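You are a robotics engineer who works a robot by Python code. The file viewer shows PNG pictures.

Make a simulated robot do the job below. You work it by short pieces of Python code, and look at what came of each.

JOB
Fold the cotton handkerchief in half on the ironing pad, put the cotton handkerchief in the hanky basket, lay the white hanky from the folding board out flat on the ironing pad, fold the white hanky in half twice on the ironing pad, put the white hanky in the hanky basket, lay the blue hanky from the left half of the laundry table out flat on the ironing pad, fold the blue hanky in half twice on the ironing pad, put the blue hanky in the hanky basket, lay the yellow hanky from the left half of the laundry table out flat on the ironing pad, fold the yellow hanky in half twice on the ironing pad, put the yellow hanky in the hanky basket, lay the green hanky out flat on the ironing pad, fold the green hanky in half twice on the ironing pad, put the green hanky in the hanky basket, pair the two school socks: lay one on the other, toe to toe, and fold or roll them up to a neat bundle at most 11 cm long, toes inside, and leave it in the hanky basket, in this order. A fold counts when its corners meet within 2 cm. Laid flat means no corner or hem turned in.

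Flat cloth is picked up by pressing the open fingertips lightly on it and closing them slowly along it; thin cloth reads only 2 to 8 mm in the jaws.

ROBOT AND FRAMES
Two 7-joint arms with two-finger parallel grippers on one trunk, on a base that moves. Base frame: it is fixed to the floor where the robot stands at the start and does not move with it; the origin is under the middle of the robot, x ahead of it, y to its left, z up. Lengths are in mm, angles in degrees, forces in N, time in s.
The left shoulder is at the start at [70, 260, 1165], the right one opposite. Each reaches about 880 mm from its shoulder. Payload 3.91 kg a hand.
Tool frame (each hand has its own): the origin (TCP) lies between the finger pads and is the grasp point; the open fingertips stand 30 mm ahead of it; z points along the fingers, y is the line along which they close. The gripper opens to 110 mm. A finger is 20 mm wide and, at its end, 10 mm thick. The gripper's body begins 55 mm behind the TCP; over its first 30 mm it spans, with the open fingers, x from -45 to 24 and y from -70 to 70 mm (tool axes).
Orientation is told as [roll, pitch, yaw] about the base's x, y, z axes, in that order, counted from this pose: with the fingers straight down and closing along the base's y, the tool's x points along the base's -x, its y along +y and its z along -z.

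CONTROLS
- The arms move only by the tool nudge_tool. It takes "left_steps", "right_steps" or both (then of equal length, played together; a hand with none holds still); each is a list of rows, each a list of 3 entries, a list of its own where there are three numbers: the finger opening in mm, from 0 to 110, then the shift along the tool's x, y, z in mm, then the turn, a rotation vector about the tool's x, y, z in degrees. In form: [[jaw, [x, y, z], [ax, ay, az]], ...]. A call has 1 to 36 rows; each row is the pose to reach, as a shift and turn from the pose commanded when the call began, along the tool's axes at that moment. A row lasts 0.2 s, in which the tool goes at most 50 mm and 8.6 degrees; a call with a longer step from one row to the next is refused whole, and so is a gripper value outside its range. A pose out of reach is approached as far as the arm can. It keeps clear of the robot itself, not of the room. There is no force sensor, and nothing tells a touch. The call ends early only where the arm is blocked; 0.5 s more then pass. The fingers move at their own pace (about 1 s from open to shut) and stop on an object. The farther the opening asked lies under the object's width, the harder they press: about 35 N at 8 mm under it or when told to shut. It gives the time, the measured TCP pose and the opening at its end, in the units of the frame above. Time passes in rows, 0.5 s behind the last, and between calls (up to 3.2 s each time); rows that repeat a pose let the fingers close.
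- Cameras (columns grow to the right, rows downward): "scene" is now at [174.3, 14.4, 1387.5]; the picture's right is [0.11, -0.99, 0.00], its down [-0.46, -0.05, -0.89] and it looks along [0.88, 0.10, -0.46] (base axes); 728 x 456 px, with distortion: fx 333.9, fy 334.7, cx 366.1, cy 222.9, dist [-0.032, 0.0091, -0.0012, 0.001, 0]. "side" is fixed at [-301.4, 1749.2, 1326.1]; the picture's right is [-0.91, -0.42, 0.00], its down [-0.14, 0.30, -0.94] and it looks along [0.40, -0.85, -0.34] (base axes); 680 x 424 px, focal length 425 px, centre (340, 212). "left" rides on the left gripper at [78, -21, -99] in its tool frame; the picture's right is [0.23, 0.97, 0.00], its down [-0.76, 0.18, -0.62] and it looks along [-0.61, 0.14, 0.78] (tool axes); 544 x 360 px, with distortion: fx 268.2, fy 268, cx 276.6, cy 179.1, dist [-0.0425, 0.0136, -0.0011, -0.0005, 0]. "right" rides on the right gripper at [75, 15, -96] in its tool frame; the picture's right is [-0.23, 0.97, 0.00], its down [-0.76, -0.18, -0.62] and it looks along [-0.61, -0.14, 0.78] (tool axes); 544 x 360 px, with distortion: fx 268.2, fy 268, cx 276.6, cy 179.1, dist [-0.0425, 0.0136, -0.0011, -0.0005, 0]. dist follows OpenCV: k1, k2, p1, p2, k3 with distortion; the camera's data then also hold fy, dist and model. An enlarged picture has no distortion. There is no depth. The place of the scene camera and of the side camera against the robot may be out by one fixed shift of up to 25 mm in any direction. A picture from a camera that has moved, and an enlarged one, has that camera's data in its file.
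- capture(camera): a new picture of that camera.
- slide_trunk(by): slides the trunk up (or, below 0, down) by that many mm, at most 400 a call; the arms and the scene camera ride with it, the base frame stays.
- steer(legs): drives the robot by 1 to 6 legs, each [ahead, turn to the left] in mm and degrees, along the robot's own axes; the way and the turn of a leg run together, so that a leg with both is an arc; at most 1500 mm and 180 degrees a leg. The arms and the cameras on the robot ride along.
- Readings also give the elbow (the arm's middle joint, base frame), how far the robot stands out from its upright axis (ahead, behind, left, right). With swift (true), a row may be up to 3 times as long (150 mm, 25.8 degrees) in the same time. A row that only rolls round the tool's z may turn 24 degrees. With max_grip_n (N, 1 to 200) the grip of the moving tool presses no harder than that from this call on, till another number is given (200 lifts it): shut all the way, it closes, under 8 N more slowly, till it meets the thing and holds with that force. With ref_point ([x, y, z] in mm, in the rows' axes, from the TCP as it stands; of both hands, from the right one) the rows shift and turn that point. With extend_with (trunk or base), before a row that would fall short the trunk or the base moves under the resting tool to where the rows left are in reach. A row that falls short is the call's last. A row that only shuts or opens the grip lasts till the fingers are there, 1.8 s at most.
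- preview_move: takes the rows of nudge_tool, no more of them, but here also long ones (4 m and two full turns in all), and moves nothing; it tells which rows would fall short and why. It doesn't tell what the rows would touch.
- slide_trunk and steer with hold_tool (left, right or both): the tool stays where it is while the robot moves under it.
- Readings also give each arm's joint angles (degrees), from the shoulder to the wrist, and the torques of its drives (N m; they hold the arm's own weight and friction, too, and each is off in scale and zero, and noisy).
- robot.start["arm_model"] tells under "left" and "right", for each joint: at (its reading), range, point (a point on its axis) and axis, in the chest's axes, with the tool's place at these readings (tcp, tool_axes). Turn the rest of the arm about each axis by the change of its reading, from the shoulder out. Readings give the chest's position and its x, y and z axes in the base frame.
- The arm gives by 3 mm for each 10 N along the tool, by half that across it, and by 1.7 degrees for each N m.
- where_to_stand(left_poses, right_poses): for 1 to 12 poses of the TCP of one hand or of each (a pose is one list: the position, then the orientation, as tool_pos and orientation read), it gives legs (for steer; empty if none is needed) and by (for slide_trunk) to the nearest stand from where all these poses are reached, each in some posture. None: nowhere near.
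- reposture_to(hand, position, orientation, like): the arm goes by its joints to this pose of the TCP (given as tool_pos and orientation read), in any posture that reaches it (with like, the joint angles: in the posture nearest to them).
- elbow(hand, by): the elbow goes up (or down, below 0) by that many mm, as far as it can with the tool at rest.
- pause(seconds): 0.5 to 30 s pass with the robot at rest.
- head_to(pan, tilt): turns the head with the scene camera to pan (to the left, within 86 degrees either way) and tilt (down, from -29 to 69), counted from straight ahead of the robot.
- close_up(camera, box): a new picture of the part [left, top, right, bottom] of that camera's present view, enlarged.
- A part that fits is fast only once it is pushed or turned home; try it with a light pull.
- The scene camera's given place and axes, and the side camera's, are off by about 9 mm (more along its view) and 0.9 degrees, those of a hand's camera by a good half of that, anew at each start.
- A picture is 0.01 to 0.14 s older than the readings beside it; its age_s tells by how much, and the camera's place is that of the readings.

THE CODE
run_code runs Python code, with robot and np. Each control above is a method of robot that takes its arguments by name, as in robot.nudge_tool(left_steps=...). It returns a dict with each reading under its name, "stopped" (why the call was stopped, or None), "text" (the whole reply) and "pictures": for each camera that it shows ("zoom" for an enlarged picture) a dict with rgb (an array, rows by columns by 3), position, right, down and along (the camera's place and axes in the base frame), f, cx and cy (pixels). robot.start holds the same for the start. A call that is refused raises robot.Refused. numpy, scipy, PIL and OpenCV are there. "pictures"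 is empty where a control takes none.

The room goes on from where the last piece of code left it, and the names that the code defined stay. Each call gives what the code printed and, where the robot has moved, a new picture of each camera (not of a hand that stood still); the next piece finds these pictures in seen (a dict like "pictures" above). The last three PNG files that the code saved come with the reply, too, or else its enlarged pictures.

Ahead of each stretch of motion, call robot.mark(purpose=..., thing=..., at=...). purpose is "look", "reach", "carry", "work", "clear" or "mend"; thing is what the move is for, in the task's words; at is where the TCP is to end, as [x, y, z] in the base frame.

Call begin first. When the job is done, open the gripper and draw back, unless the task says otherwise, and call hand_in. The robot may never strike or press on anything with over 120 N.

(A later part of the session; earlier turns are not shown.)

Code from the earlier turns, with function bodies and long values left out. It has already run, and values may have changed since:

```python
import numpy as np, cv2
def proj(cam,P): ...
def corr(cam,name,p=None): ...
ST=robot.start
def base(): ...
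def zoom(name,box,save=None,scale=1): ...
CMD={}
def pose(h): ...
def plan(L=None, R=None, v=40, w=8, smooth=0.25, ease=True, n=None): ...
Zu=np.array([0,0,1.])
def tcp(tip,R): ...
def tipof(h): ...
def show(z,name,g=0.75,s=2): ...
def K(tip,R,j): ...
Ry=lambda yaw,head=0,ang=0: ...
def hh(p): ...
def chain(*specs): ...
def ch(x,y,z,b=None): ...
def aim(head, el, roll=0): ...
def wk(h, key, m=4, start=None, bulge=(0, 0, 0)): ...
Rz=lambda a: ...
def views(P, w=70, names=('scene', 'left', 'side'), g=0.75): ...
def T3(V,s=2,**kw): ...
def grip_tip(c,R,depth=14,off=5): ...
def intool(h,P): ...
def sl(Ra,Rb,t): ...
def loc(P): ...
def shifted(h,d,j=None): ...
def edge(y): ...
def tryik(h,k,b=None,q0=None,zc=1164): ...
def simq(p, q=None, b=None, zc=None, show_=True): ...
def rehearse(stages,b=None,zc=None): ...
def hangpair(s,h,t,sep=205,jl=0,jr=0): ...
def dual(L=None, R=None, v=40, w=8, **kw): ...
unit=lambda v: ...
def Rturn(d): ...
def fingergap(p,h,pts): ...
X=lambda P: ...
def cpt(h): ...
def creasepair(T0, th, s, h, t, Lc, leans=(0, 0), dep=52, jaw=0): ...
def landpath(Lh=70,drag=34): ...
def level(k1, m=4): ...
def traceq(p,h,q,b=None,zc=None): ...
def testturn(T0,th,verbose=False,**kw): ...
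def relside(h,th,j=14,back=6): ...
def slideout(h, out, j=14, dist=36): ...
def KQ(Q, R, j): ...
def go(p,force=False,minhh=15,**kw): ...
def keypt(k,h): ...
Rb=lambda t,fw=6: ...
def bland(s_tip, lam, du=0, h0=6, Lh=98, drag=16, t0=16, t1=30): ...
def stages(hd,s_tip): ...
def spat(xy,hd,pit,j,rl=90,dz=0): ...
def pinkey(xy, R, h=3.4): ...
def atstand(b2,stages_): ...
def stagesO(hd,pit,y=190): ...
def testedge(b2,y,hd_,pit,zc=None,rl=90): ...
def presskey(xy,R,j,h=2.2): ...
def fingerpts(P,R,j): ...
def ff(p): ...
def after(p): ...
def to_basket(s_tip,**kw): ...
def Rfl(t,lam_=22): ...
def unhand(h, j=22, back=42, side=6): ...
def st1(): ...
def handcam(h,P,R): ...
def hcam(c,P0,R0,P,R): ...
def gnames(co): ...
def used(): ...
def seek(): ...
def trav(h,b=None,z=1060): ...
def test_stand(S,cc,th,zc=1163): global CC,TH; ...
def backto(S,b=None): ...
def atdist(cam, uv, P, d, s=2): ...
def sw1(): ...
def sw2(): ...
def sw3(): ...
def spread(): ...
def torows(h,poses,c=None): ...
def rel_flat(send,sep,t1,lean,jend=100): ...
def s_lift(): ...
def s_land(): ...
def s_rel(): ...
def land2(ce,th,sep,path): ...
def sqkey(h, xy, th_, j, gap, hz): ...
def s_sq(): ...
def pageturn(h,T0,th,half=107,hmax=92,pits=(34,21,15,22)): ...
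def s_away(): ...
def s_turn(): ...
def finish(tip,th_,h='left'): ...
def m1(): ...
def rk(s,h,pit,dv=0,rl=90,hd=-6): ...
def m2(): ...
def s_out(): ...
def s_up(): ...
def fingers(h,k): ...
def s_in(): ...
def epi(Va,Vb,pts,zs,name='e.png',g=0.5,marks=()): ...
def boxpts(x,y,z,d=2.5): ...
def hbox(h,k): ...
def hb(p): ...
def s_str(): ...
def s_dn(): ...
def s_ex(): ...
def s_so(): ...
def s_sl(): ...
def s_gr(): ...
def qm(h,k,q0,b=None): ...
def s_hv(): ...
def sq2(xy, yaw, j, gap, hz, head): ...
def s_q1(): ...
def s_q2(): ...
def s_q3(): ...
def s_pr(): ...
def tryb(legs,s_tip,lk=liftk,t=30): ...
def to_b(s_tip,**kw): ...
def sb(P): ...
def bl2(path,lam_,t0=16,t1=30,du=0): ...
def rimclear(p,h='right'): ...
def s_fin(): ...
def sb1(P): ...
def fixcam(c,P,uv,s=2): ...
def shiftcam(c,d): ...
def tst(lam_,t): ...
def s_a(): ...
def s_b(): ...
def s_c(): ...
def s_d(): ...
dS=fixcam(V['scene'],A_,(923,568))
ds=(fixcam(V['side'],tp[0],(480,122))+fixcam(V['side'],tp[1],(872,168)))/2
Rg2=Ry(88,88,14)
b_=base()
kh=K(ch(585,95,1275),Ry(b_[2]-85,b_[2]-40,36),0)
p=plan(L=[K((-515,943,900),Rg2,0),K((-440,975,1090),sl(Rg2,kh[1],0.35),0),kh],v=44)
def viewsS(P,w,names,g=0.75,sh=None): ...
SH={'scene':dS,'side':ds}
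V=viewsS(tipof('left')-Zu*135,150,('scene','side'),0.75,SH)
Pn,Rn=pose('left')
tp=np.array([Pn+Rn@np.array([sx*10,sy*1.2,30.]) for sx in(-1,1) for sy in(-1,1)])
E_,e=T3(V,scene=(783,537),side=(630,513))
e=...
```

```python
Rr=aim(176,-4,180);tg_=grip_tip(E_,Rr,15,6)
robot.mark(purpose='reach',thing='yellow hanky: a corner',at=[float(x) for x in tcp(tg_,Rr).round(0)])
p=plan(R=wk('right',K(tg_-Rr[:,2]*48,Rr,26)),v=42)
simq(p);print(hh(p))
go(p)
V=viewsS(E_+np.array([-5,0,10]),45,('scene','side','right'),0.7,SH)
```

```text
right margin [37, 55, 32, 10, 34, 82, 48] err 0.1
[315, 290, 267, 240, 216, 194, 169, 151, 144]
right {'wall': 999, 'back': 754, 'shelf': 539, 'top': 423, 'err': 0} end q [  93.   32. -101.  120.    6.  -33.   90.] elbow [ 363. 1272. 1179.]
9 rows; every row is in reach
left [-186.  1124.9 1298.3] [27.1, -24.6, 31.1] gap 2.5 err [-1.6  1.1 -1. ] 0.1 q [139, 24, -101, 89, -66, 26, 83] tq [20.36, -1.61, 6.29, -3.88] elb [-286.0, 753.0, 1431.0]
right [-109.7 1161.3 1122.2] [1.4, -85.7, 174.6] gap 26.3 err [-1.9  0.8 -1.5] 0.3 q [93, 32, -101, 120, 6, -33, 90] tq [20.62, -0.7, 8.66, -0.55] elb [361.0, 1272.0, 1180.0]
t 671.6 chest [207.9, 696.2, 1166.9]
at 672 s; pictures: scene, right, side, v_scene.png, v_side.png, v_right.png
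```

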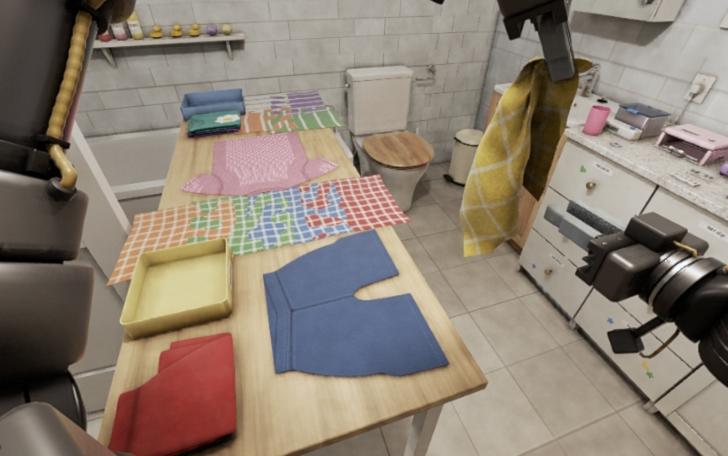

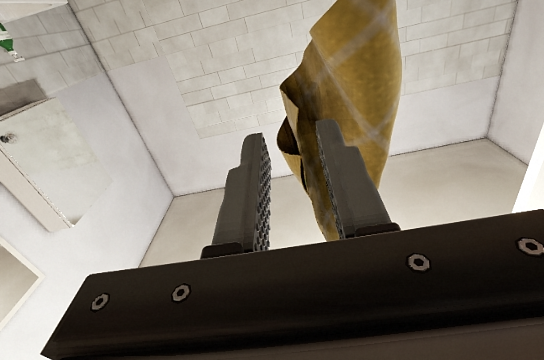

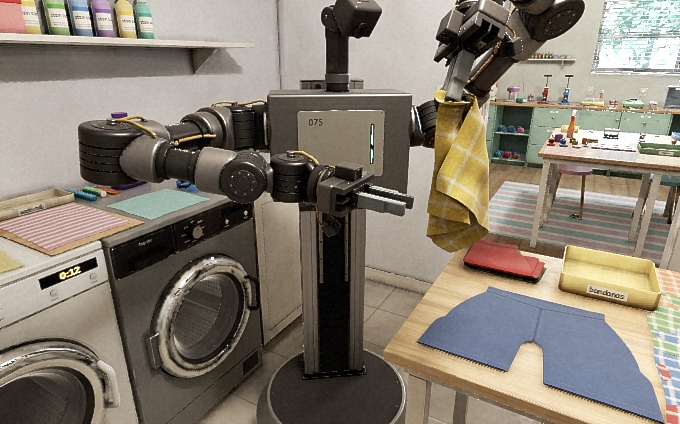

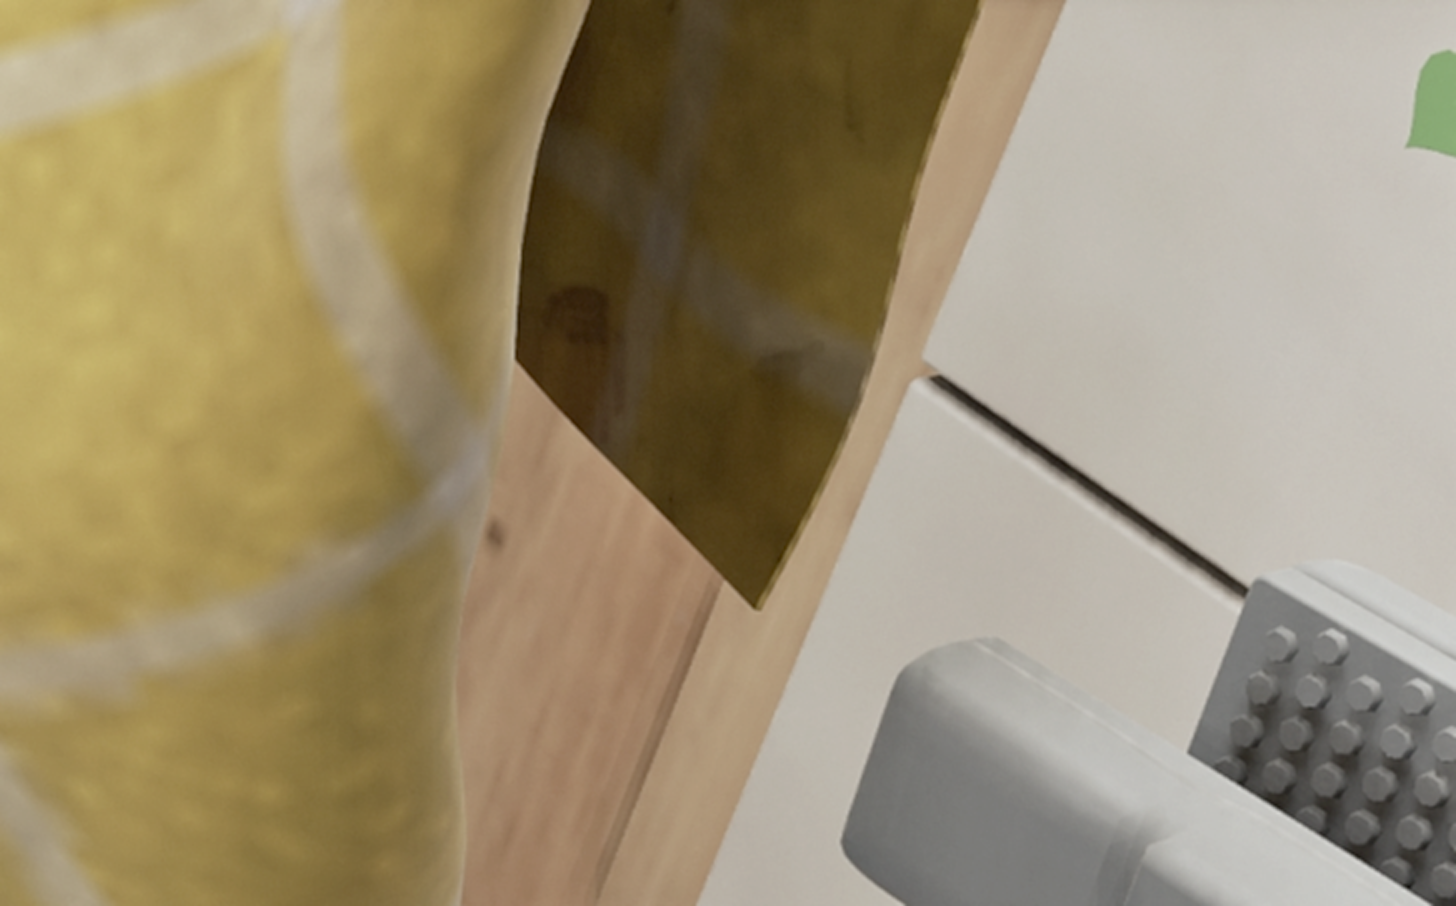

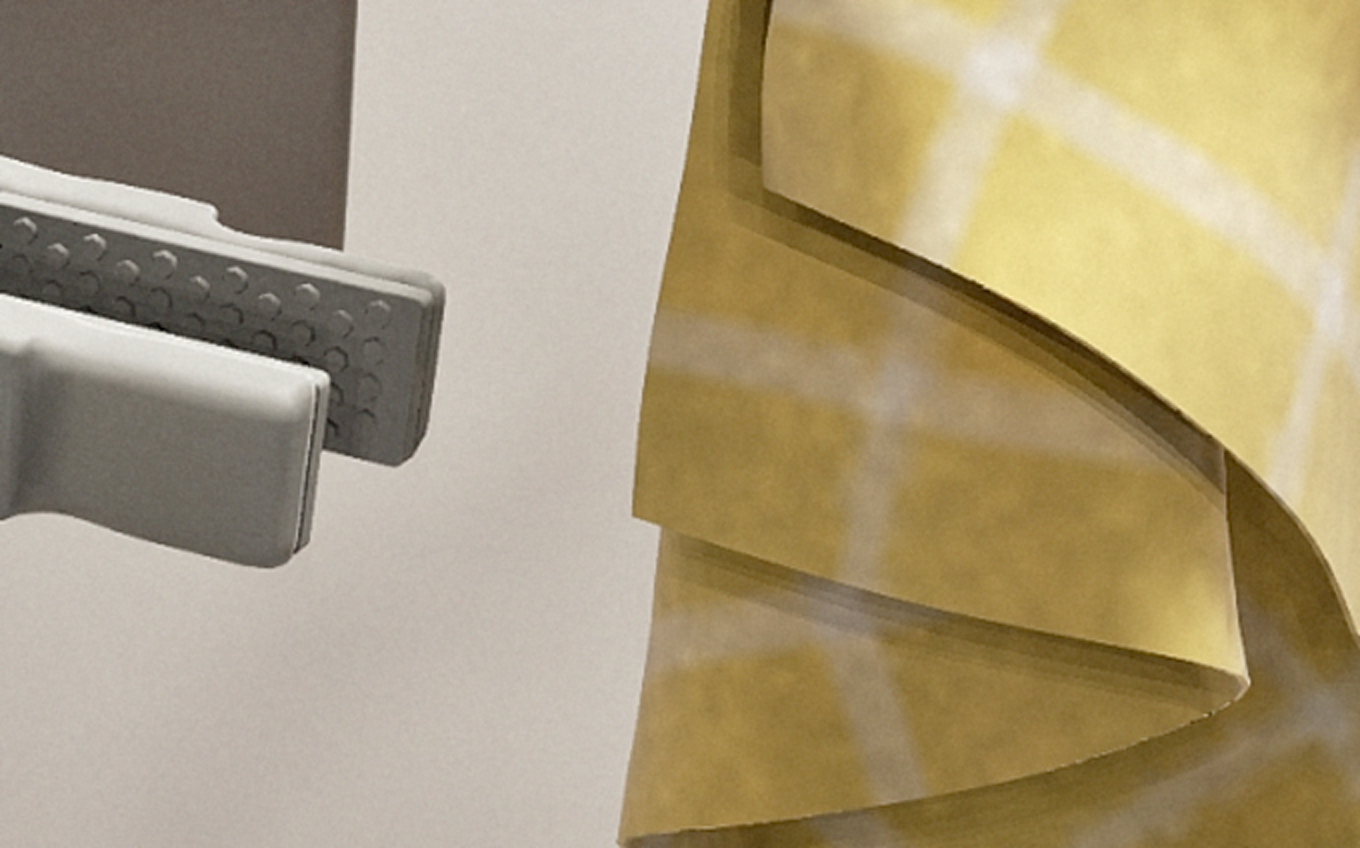

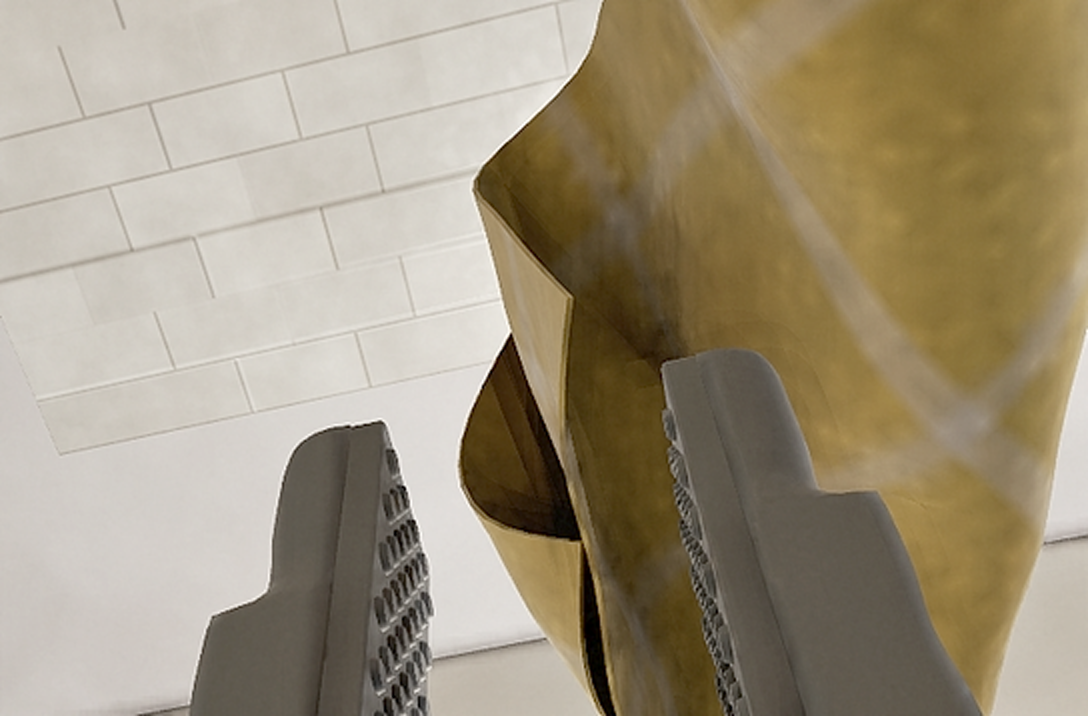

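```python
Pn,Rn=pose('right');j_=ST['right_finger_gap']
tp=np.array([Pn+Rn@np.array([sx*10,sy*j_/2,30.]) for sx in(-1,1) for sy in(-1,1)]);print(tp.round(0).tolist(),{k:(proj(V[k],tp)*2).round(0).tolist() for k in V})
for kw in[dict(side=(633,516),right=(571,296)),dict(scene=(758,608),right=(571,296)),dict(side=(765,188),right=(582,541)),dict(side=(1248,680),right=(476,185))]:
    q,e=T3(V,**kw);print(q,e,intool('right',q))
```

```text
[[-139.0, 1177.0, 1130.0], [-141.0, 1150.0, 1130.0], [-138.0, 1176.0, 1110.0], [-140.0, 1150.0, 1110.0]] {'scene': [[1184.0, 585.0], [935.0, 640.0], [1109.0, 787.0], [865.0, 844.0]], 'side': [[324.0, 362.0], [412.0, 294.0], [301.0, 539.0], [388.0, 466.0]], 'right': [[438.0, 574.0], [681.0, 529.0], [391.0, 413.0], [655.0, 359.0]]}
[-168.8 1159.6 1112.3] [0.6, 0.6] [ 5.5  5.8 59.4]
[-165.9 1160.7 1113.6] [2.1, 2.1] [ 4.4  4.5 56.5]
[-181.  1165.3 1151.7] [0.7, 0.7] [-34.8   1.   69. ]
[-234.7 1177.2 1113.4] [3.1, 3.1] [ -0.7  -7.1 126.1]
at 672 s; pictures: none, as the robot has not moved
```

```python
P_,Rr=CMD['right'];Pg=P_+Rn@np.array([-0.5,4,46.5])
p=chain(lambda:plan(R=[(P_+Rn@np.array([0,4,22.]),Rr,22),(Pg,Rr,22)],v=22),lambda:{'right':[(Pg,Rr,22),(Pg,Rr,22),(Pg,Rr,0)]})
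go(p)
V=viewsS(tipof('right'),45,('scene','side','right'),0.7,SH)
```

```text
right {'wall': 999, 'back': 891, 'shelf': 701, 'top': 427, 'err': 0} end q [  93.   26. -100.  112.    6.  -32.   91.] elbow [ 318. 1266. 1178.]
7 rows; every row is in reach
left [-185.7 1124.9 1298.5] [27.1, -24.6, 31.0] gap 2.5 err [-1.3  1.1 -0.8] 0.1 q [139, 24, -101, 89, -66, 26, 83] tq [19.48, -1.57, 6.39, -4.32] elb [-286.0, 753.0, 1431.0]
right [-155.6 1160.8 1119.8] [1.4, -85.9, 174.5] gap 1.7 err [-1.2  1.  -0.9] 0.2 q [92, 26, -99, 112, 5, -32, 91] tq [21.29, -1.06, 8.69, -0.49] elb [318.0, 1266.0, 1174.0]
t 674.8 chest [208.1, 696.2, 1166.9]
at 675 s; pictures: scene, right, side, v_scene.png, v_side.png, v_right.png
```

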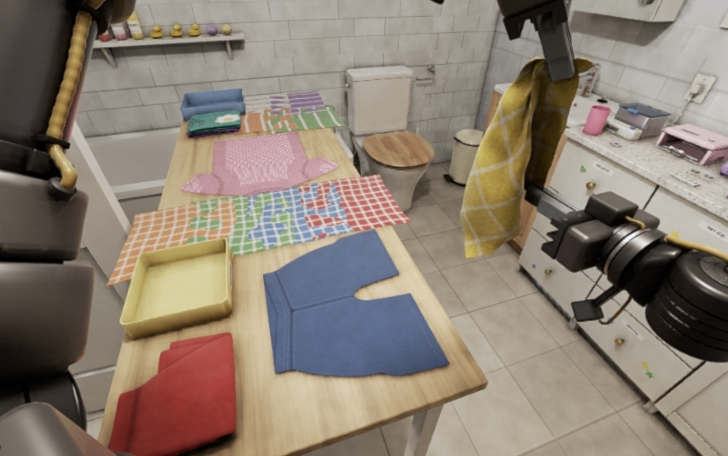

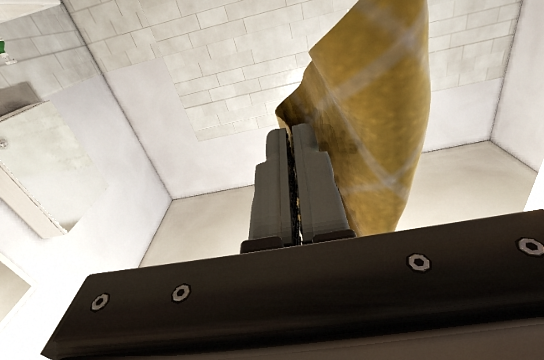

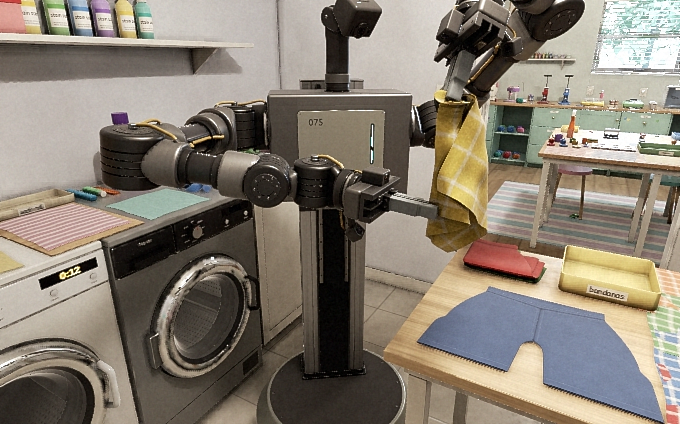

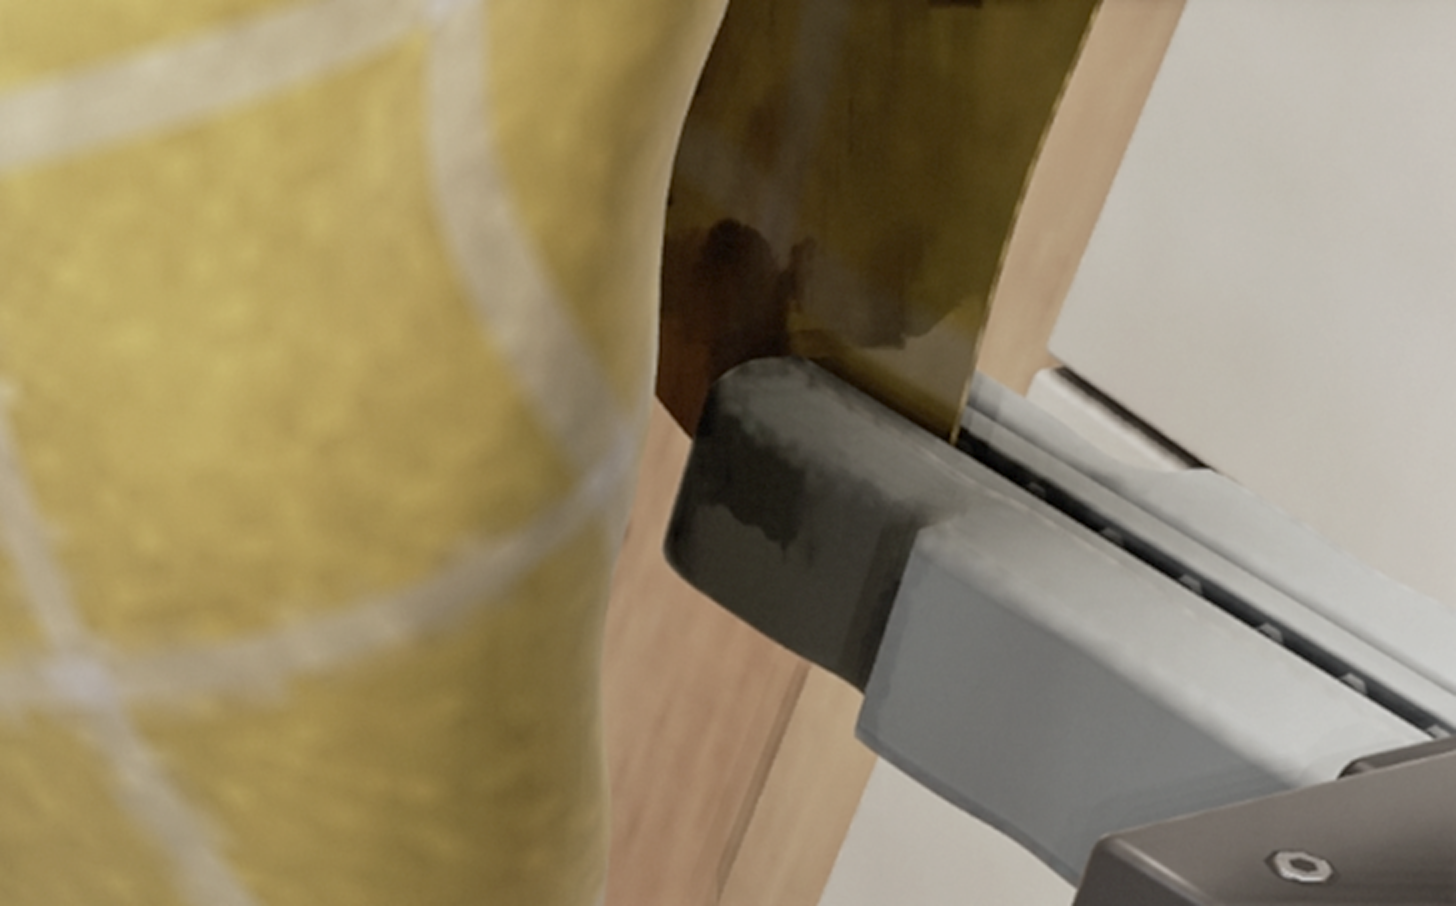

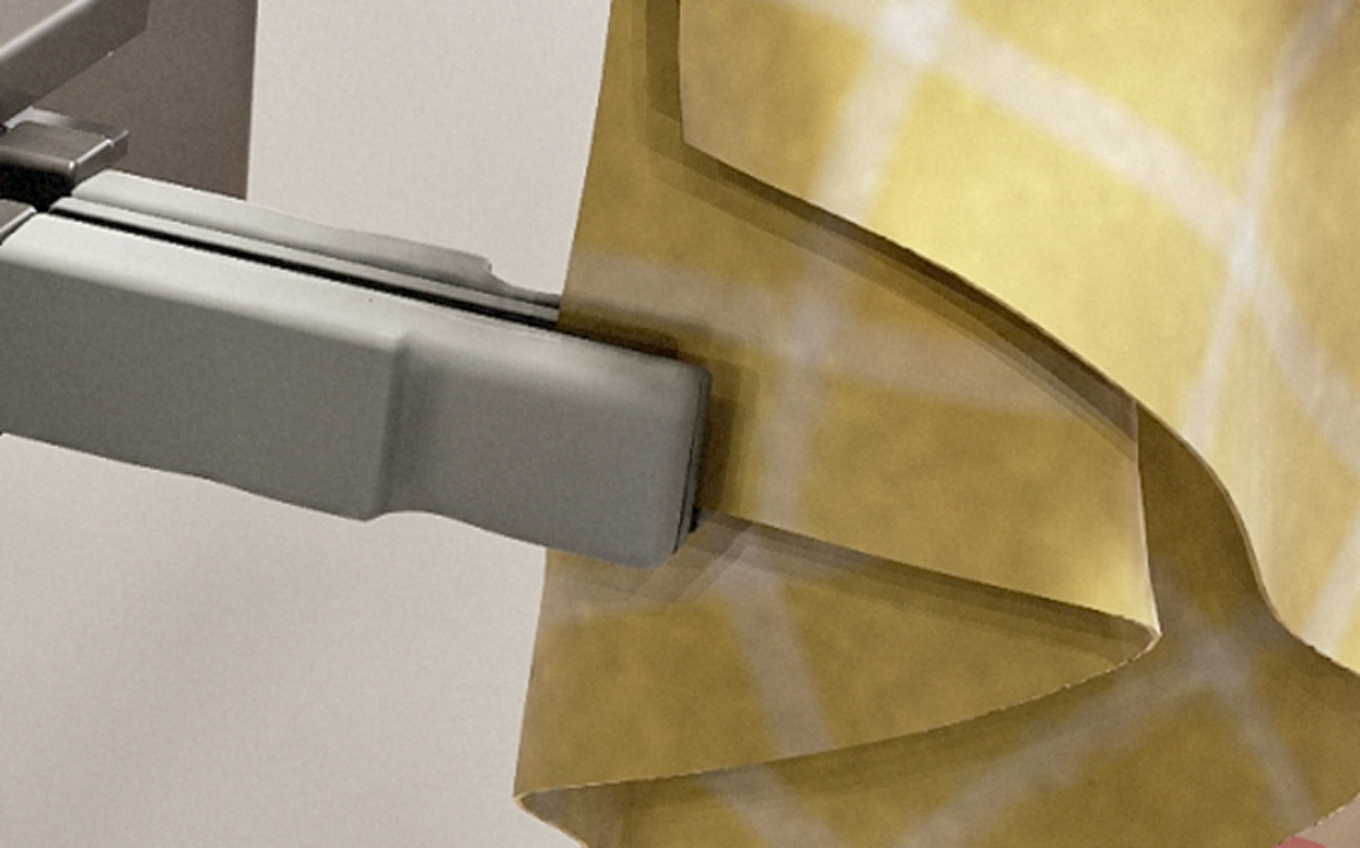

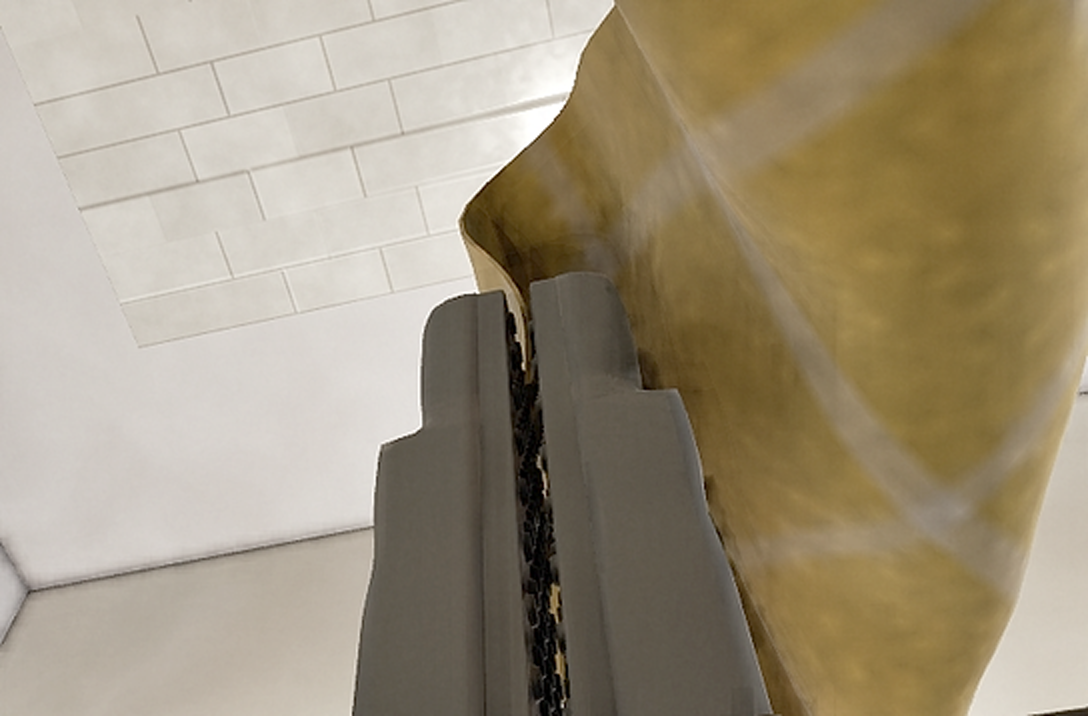

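```python
def rRy(y,h,a): b=base()[2];return Ry(y+b,h+b,a)
def raim(h,e,r_): return aim(h+base()[2],e,r_)
def tochest(P): b=base();return (Rz(b[2]).T@(np.array(P,float)-np.array([b[0],b[1],0]))).round(0)
print(tochest(tipof('left')),tochest(tipof('right')))
def sw1(): return dual(L=[K(ch(590,175,1200),rRy(-88,-62,52),0)],R=[K(ch(595,45,1210),rRy(70,58,55),0)],v=30,w=7)
def sw2(): return {'left':[shifted('left',(0,0,0),32)]}
def sw3(): return dual(L=[K(ch(570,240,1190),rRy(-90,-75,62),32),K(ch(550,215,1080),raim(-90,-12,180),26),K(ch(548,140,1028),raim(-97,-4,180),22)],
                       R=[K(ch(595,25,1225),rRy(135,55,42),0),K(ch(595,10,1228),rRy(215,60,40),0),K(ch(595,7,1228),rRy(298,65,40),0)],v=36,w=8.2)
rehearse([('swap',sw1),('open',sw2),('away',sw3)])
p=chain(sw1,sw2,sw3);print(len(p['left']),min(hb(p)),[round(np.linalg.norm(a[0]+30*a[1][:,2]-b[0]-30*b[1][:,2])) for a,b in zip(p['left'],p['right'])][:10])
```

```text
[ 584.   94. 1275.] [ 603.   85. 1119.]
swap 7 rows, hh 84
left {'wall': 999, 'back': 999, 'shelf': 999, 'top': 926, 'err': 0} end q [122.  50. -97. 102. -47.  25.  75.] elbow [-398.  668. 1308.]
right {'wall': 999, 'back': 899, 'shelf': 692, 'top': 445, 'err': 0} end q [124.  23. -99. 100. -37.   5. 113.] elbow [ 330. 1212. 1364.]
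   left margin [33, 50, 47, 42, 20, 90, 89] err 0.4
   right margin [46, 46, 48, 32, 47, 84, 59] err 0.4
open 1 rows, hh 116
left {'wall': 999, 'back': 999, 'shelf': 999, 'top': 944, 'err': 0} end q [122.  50. -97. 102. -47.  25.  75.] elbow [-398.  668. 1308.]
   left margin [48, 73, 50, 42, 37, 90, 97] err 0.1
away 29 rows, hh 123
left {'wall': 984, 'back': 999, 'shelf': 999, 'top': 921, 'err': 0} end q [ 78.  51. -91.  91.  -8.  56.  71.] elbow [-418.  691. 1113.]
right {'wall': 999, 'back': 900, 'shelf': 689, 'top': 500, 'err': 0} end q [ 148.    9. -144.   89.    2.   37.  -95.] elbow [ 307. 1101. 1473.]
   left margin [48, 74, 51, 42, 38, 59, 97] err 0.3
   right margin [22, 32, 3, 45, 47, 78, 64] err 0.5
nearest at end [-210. 1106. 1038.] [-110. 1183. 1226.]
37 80 [142, 119, 103, 99, 108, 123, 130, 130, 137, 148]
at 675 s; pictures: none, as the robot has not moved
```

```python
robot.mark(purpose='work',thing='yellow hanky: hang it by one corner',at=[float(x) for x in p['right'][-1][0].round(0)])
go(p)
V=viewsS(tipof('right')-Zu*165,190,('scene','side','left'),0.75,SH)
```

```text
right {'wall': 999, 'back': 899, 'shelf': 689, 'top': 445, 'err': 0} end q [ 148.    9. -144.   89.    2.   37.  -95.] elbow [ 307. 1101. 1473.]
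left {'wall': 984, 'back': 999, 'shelf': 999, 'top': 921, 'err': 0} end q [ 78.  51. -91.  91.  -8.  56.  71.] elbow [-418.  691. 1113.]
37 rows; every row is in reach
left [-229.6 1074.8 1029. ] [-5.0, -86.0, 30.1] gap 21.6 err [-1.1  1.1 -1.1] 0.4 q [78, 51, -92, 91, -8, 56, 71] tq [22.21, 2.83, 9.84, 2.76] elb [-418.0, 692.0, 1112.0]
right [ -95.8 1199.9 1250.1] [33.8, 22.8, 67.0] gap 1.7 err [-1.4  0.7 -0.9] 0.1 q [142, 14, -128, 88, -19, 36, -105] tq [19.19, 1.03, 5.27, -6.9] elb [319.0, 1137.0, 1447.0]
t 683.9 chest [208.0, 696.1, 1165.7]
at 686 s; pictures: scene, right, left, side, v_scene.png, v_side.png, v_left.png
```

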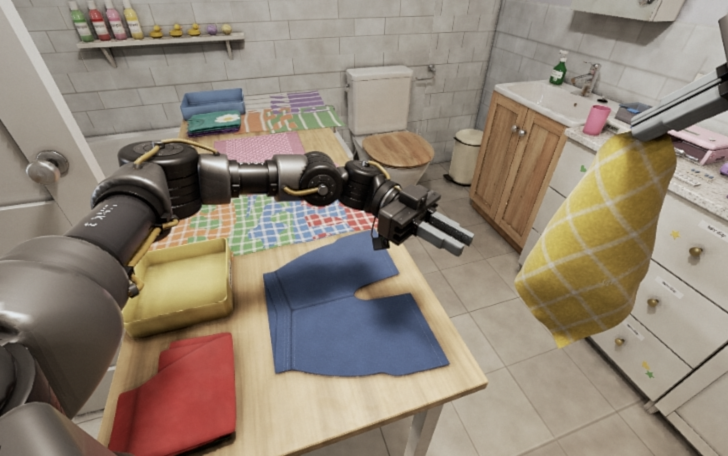

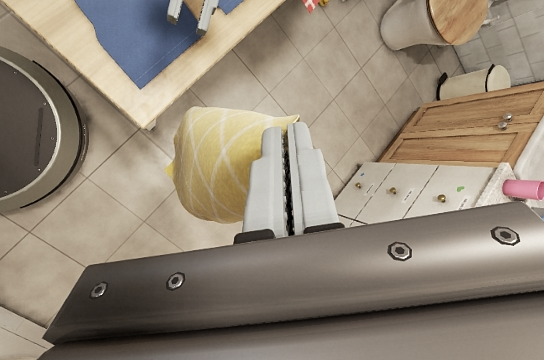

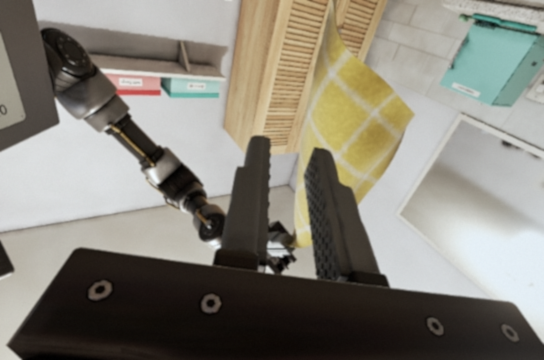

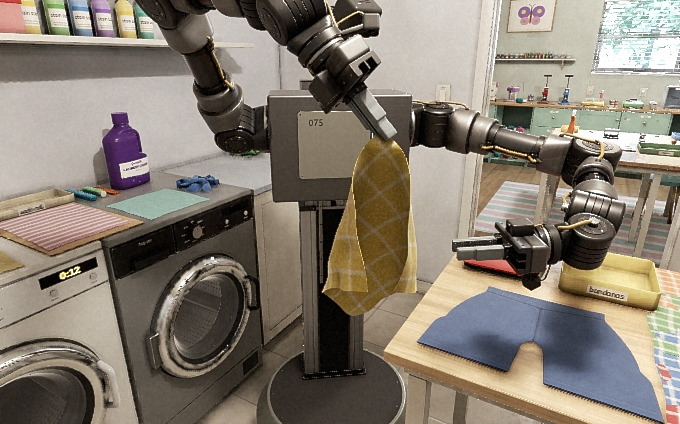

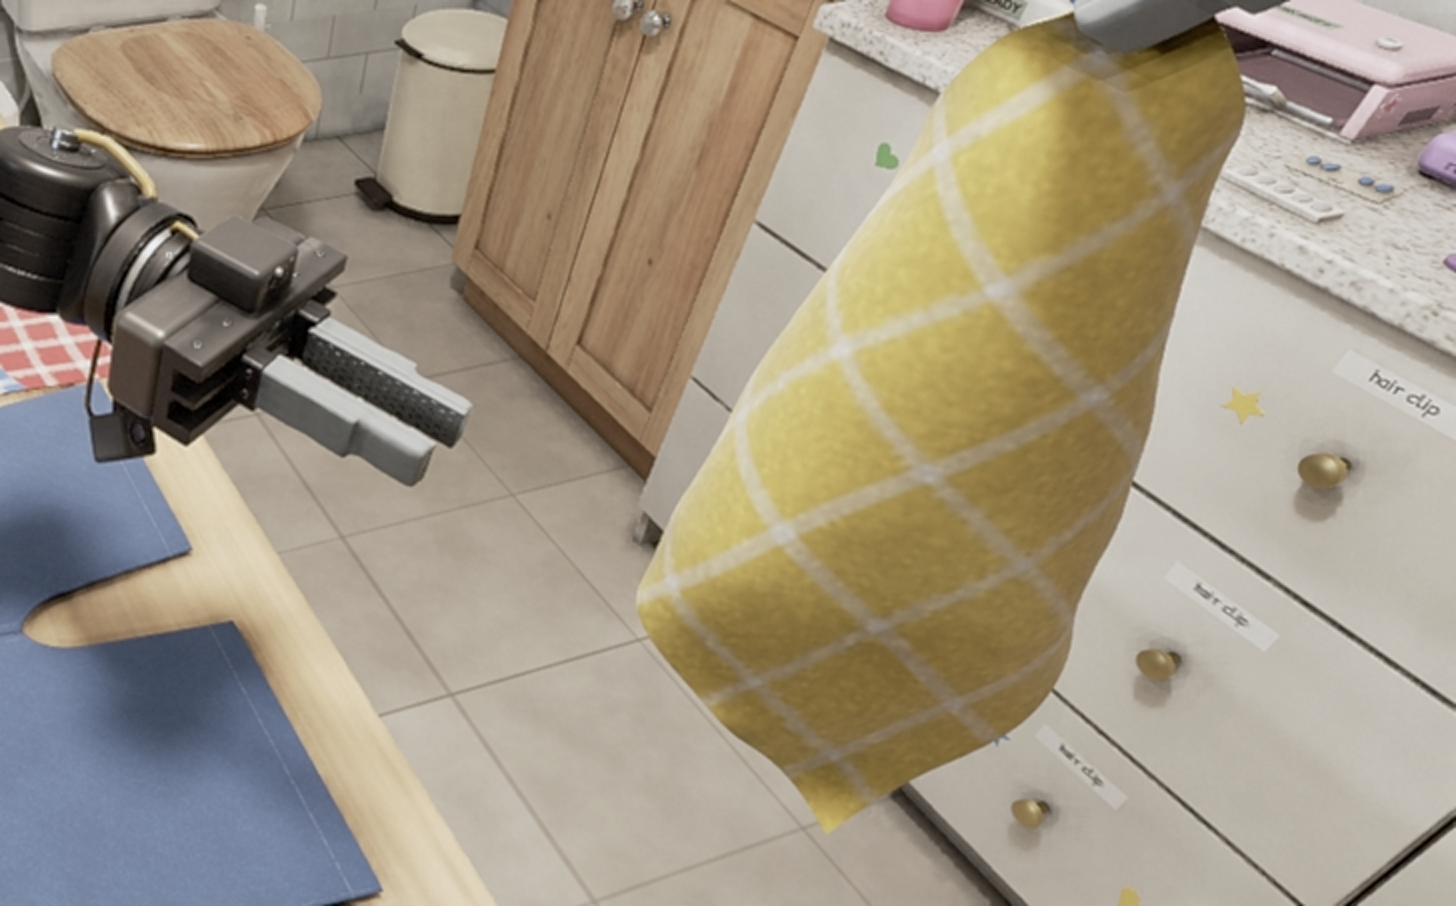

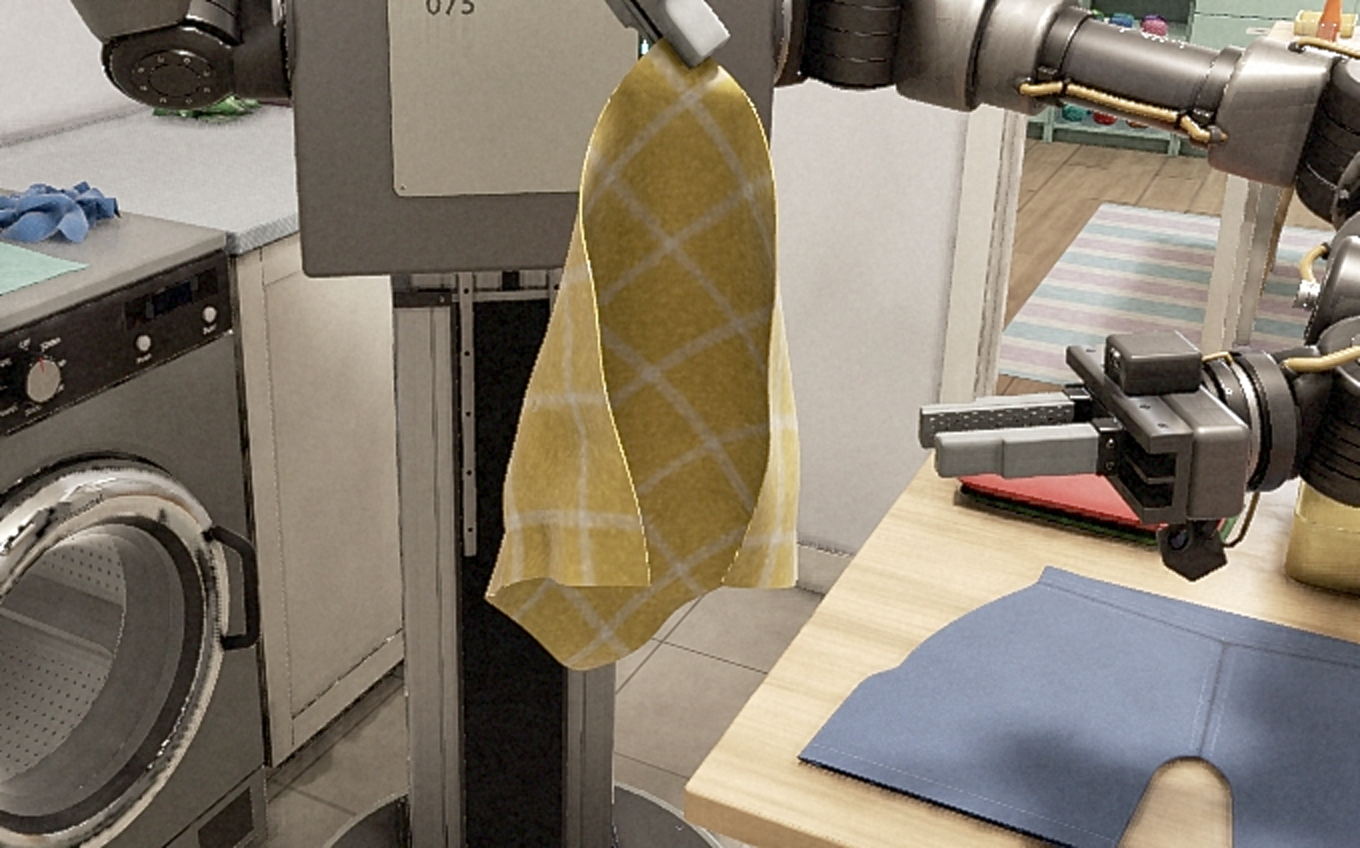

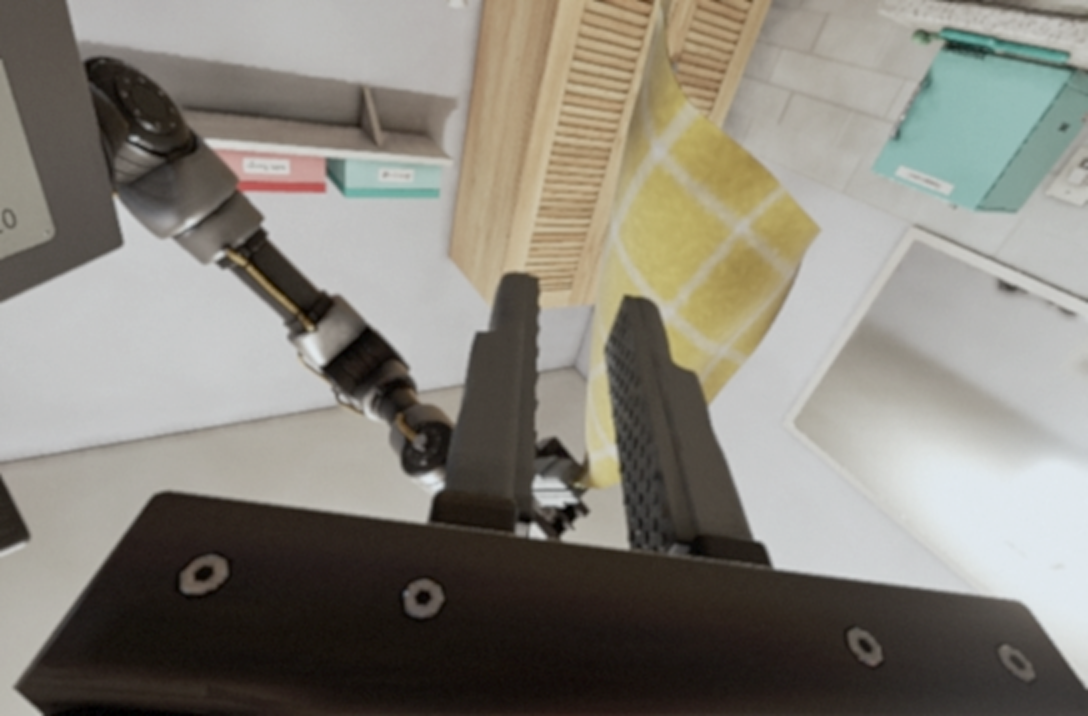

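```python
z=corr(zoom('right',[140,70,340,230]),'right');show(z,'v_right.png',0.8,2);V['right']=z
V2=viewsS(np.array([-120,1215,1030.]),80,('side',),0.75,SH)
Et=tipof('right')
for nm,uv in[('B',(650,585)),('D',(722,587))]:
    a,b,m=atdist(V['side'],uv,Et,225);print(nm,tochest(a),tochest(b),m)
print('low',T3(V,side=(583,668),scene=(829,833)))
```

```text
B [ 757.  -41. 1079.] [ 638.  -15. 1008.] 213.6
D [ 763.  -18. 1080.] [ 644.   15. 1008.] 213.3
low (array([ -55.4, 1187.4,  915.7]), [7.0, 7.0])
at 686 s; pictures: v_right.png, v_side.png
```

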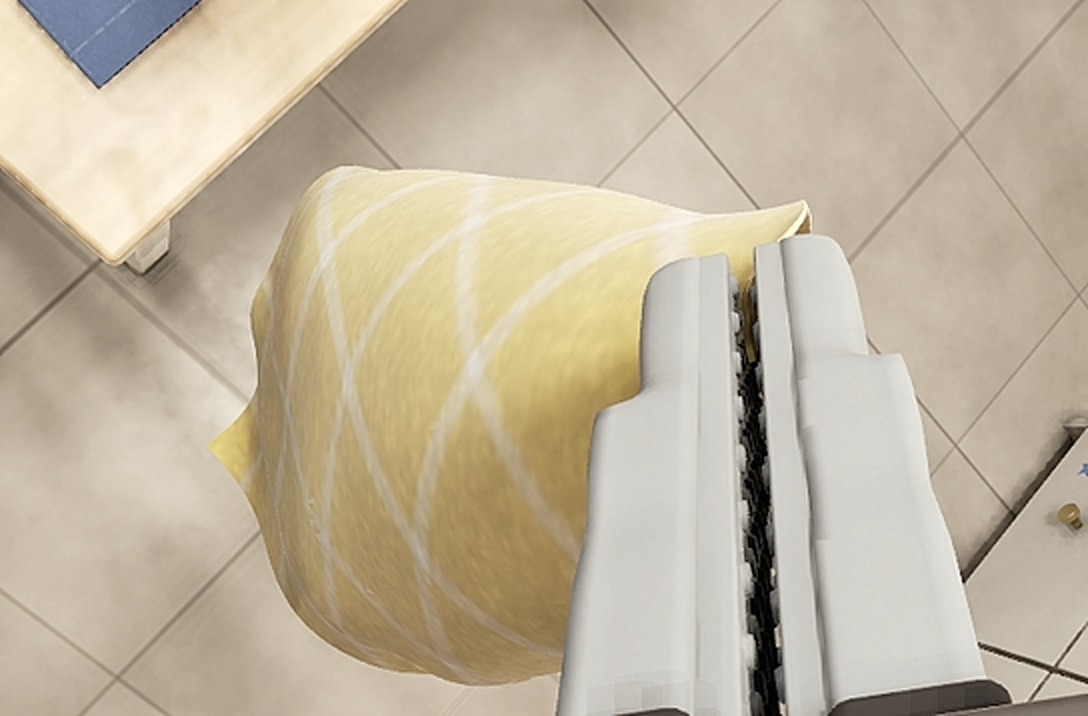

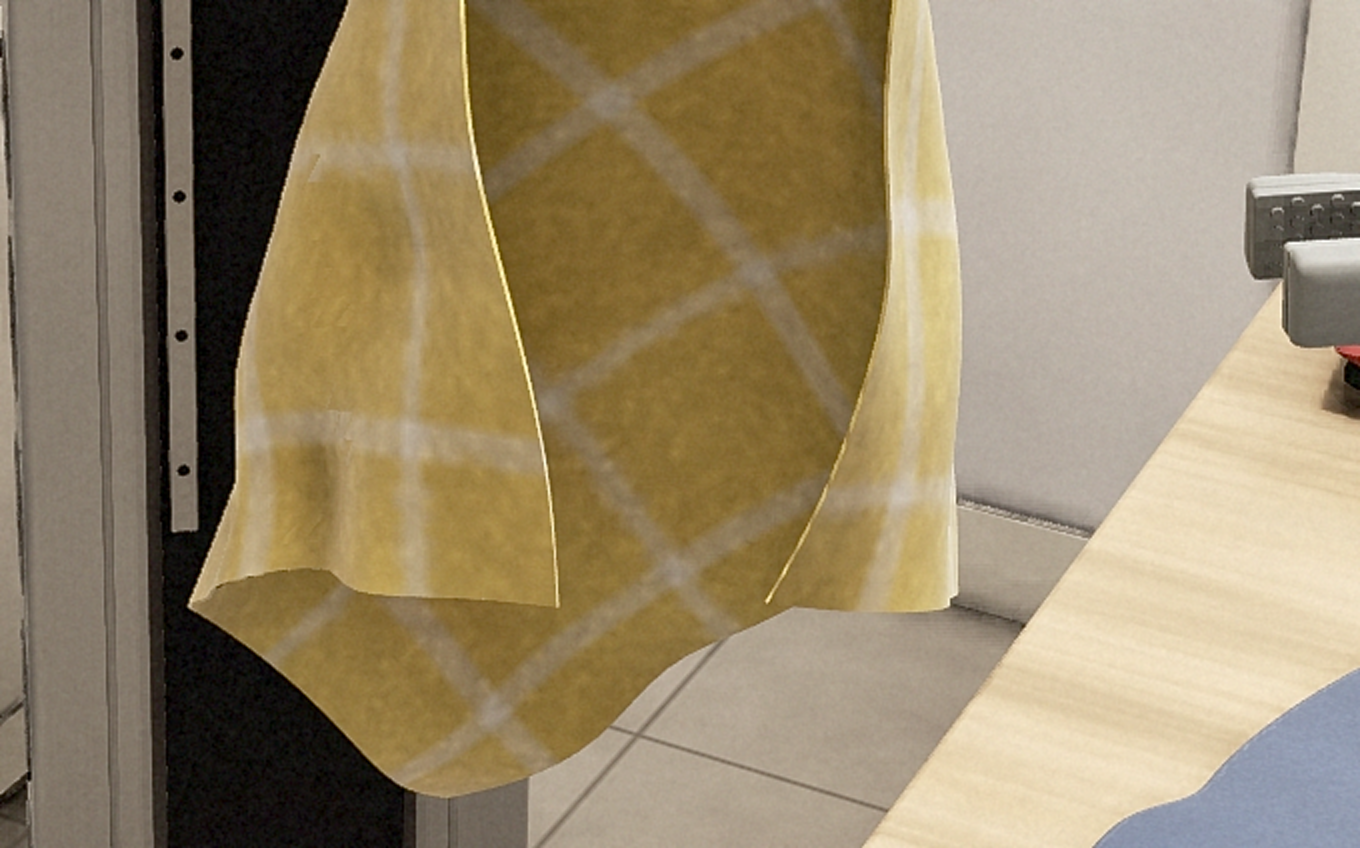

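```python
for uv in[(722,587),(797,585),(760,588)]:
    q,e=T3(V,side=uv,left=(820,230));print(uv,tochest(q),e)
q,e=T3(V,side=(797,585),scene=(640,605));print('fold left',tochest(q),e)
q,e=T3(V,side=(486,597),scene=(1060,665));print('fold right',tochest(q),e)
V3=viewsS(np.array([-140,1225,1030.]),70,('left',),0.7,SH)
print(tochest(V['side']['position']),tochest(V['left']['position']))
```

```text
(722, 587) [ 661.   10. 1019.] [0.3, 0.3]
(797, 585) [ 645.   48. 1009.] [1.2, 1.2]
(760, 588) [ 653.   29. 1014.] [0.8, 0.8]
fold left [581.  59. 968.] [10.0, 10.0]
fold right [612. -85. 992.] [1.9, 1.9]
[1178. -132. 1331.] [540. 265. 959.]
at 686 s; pictures: v_left.png
```

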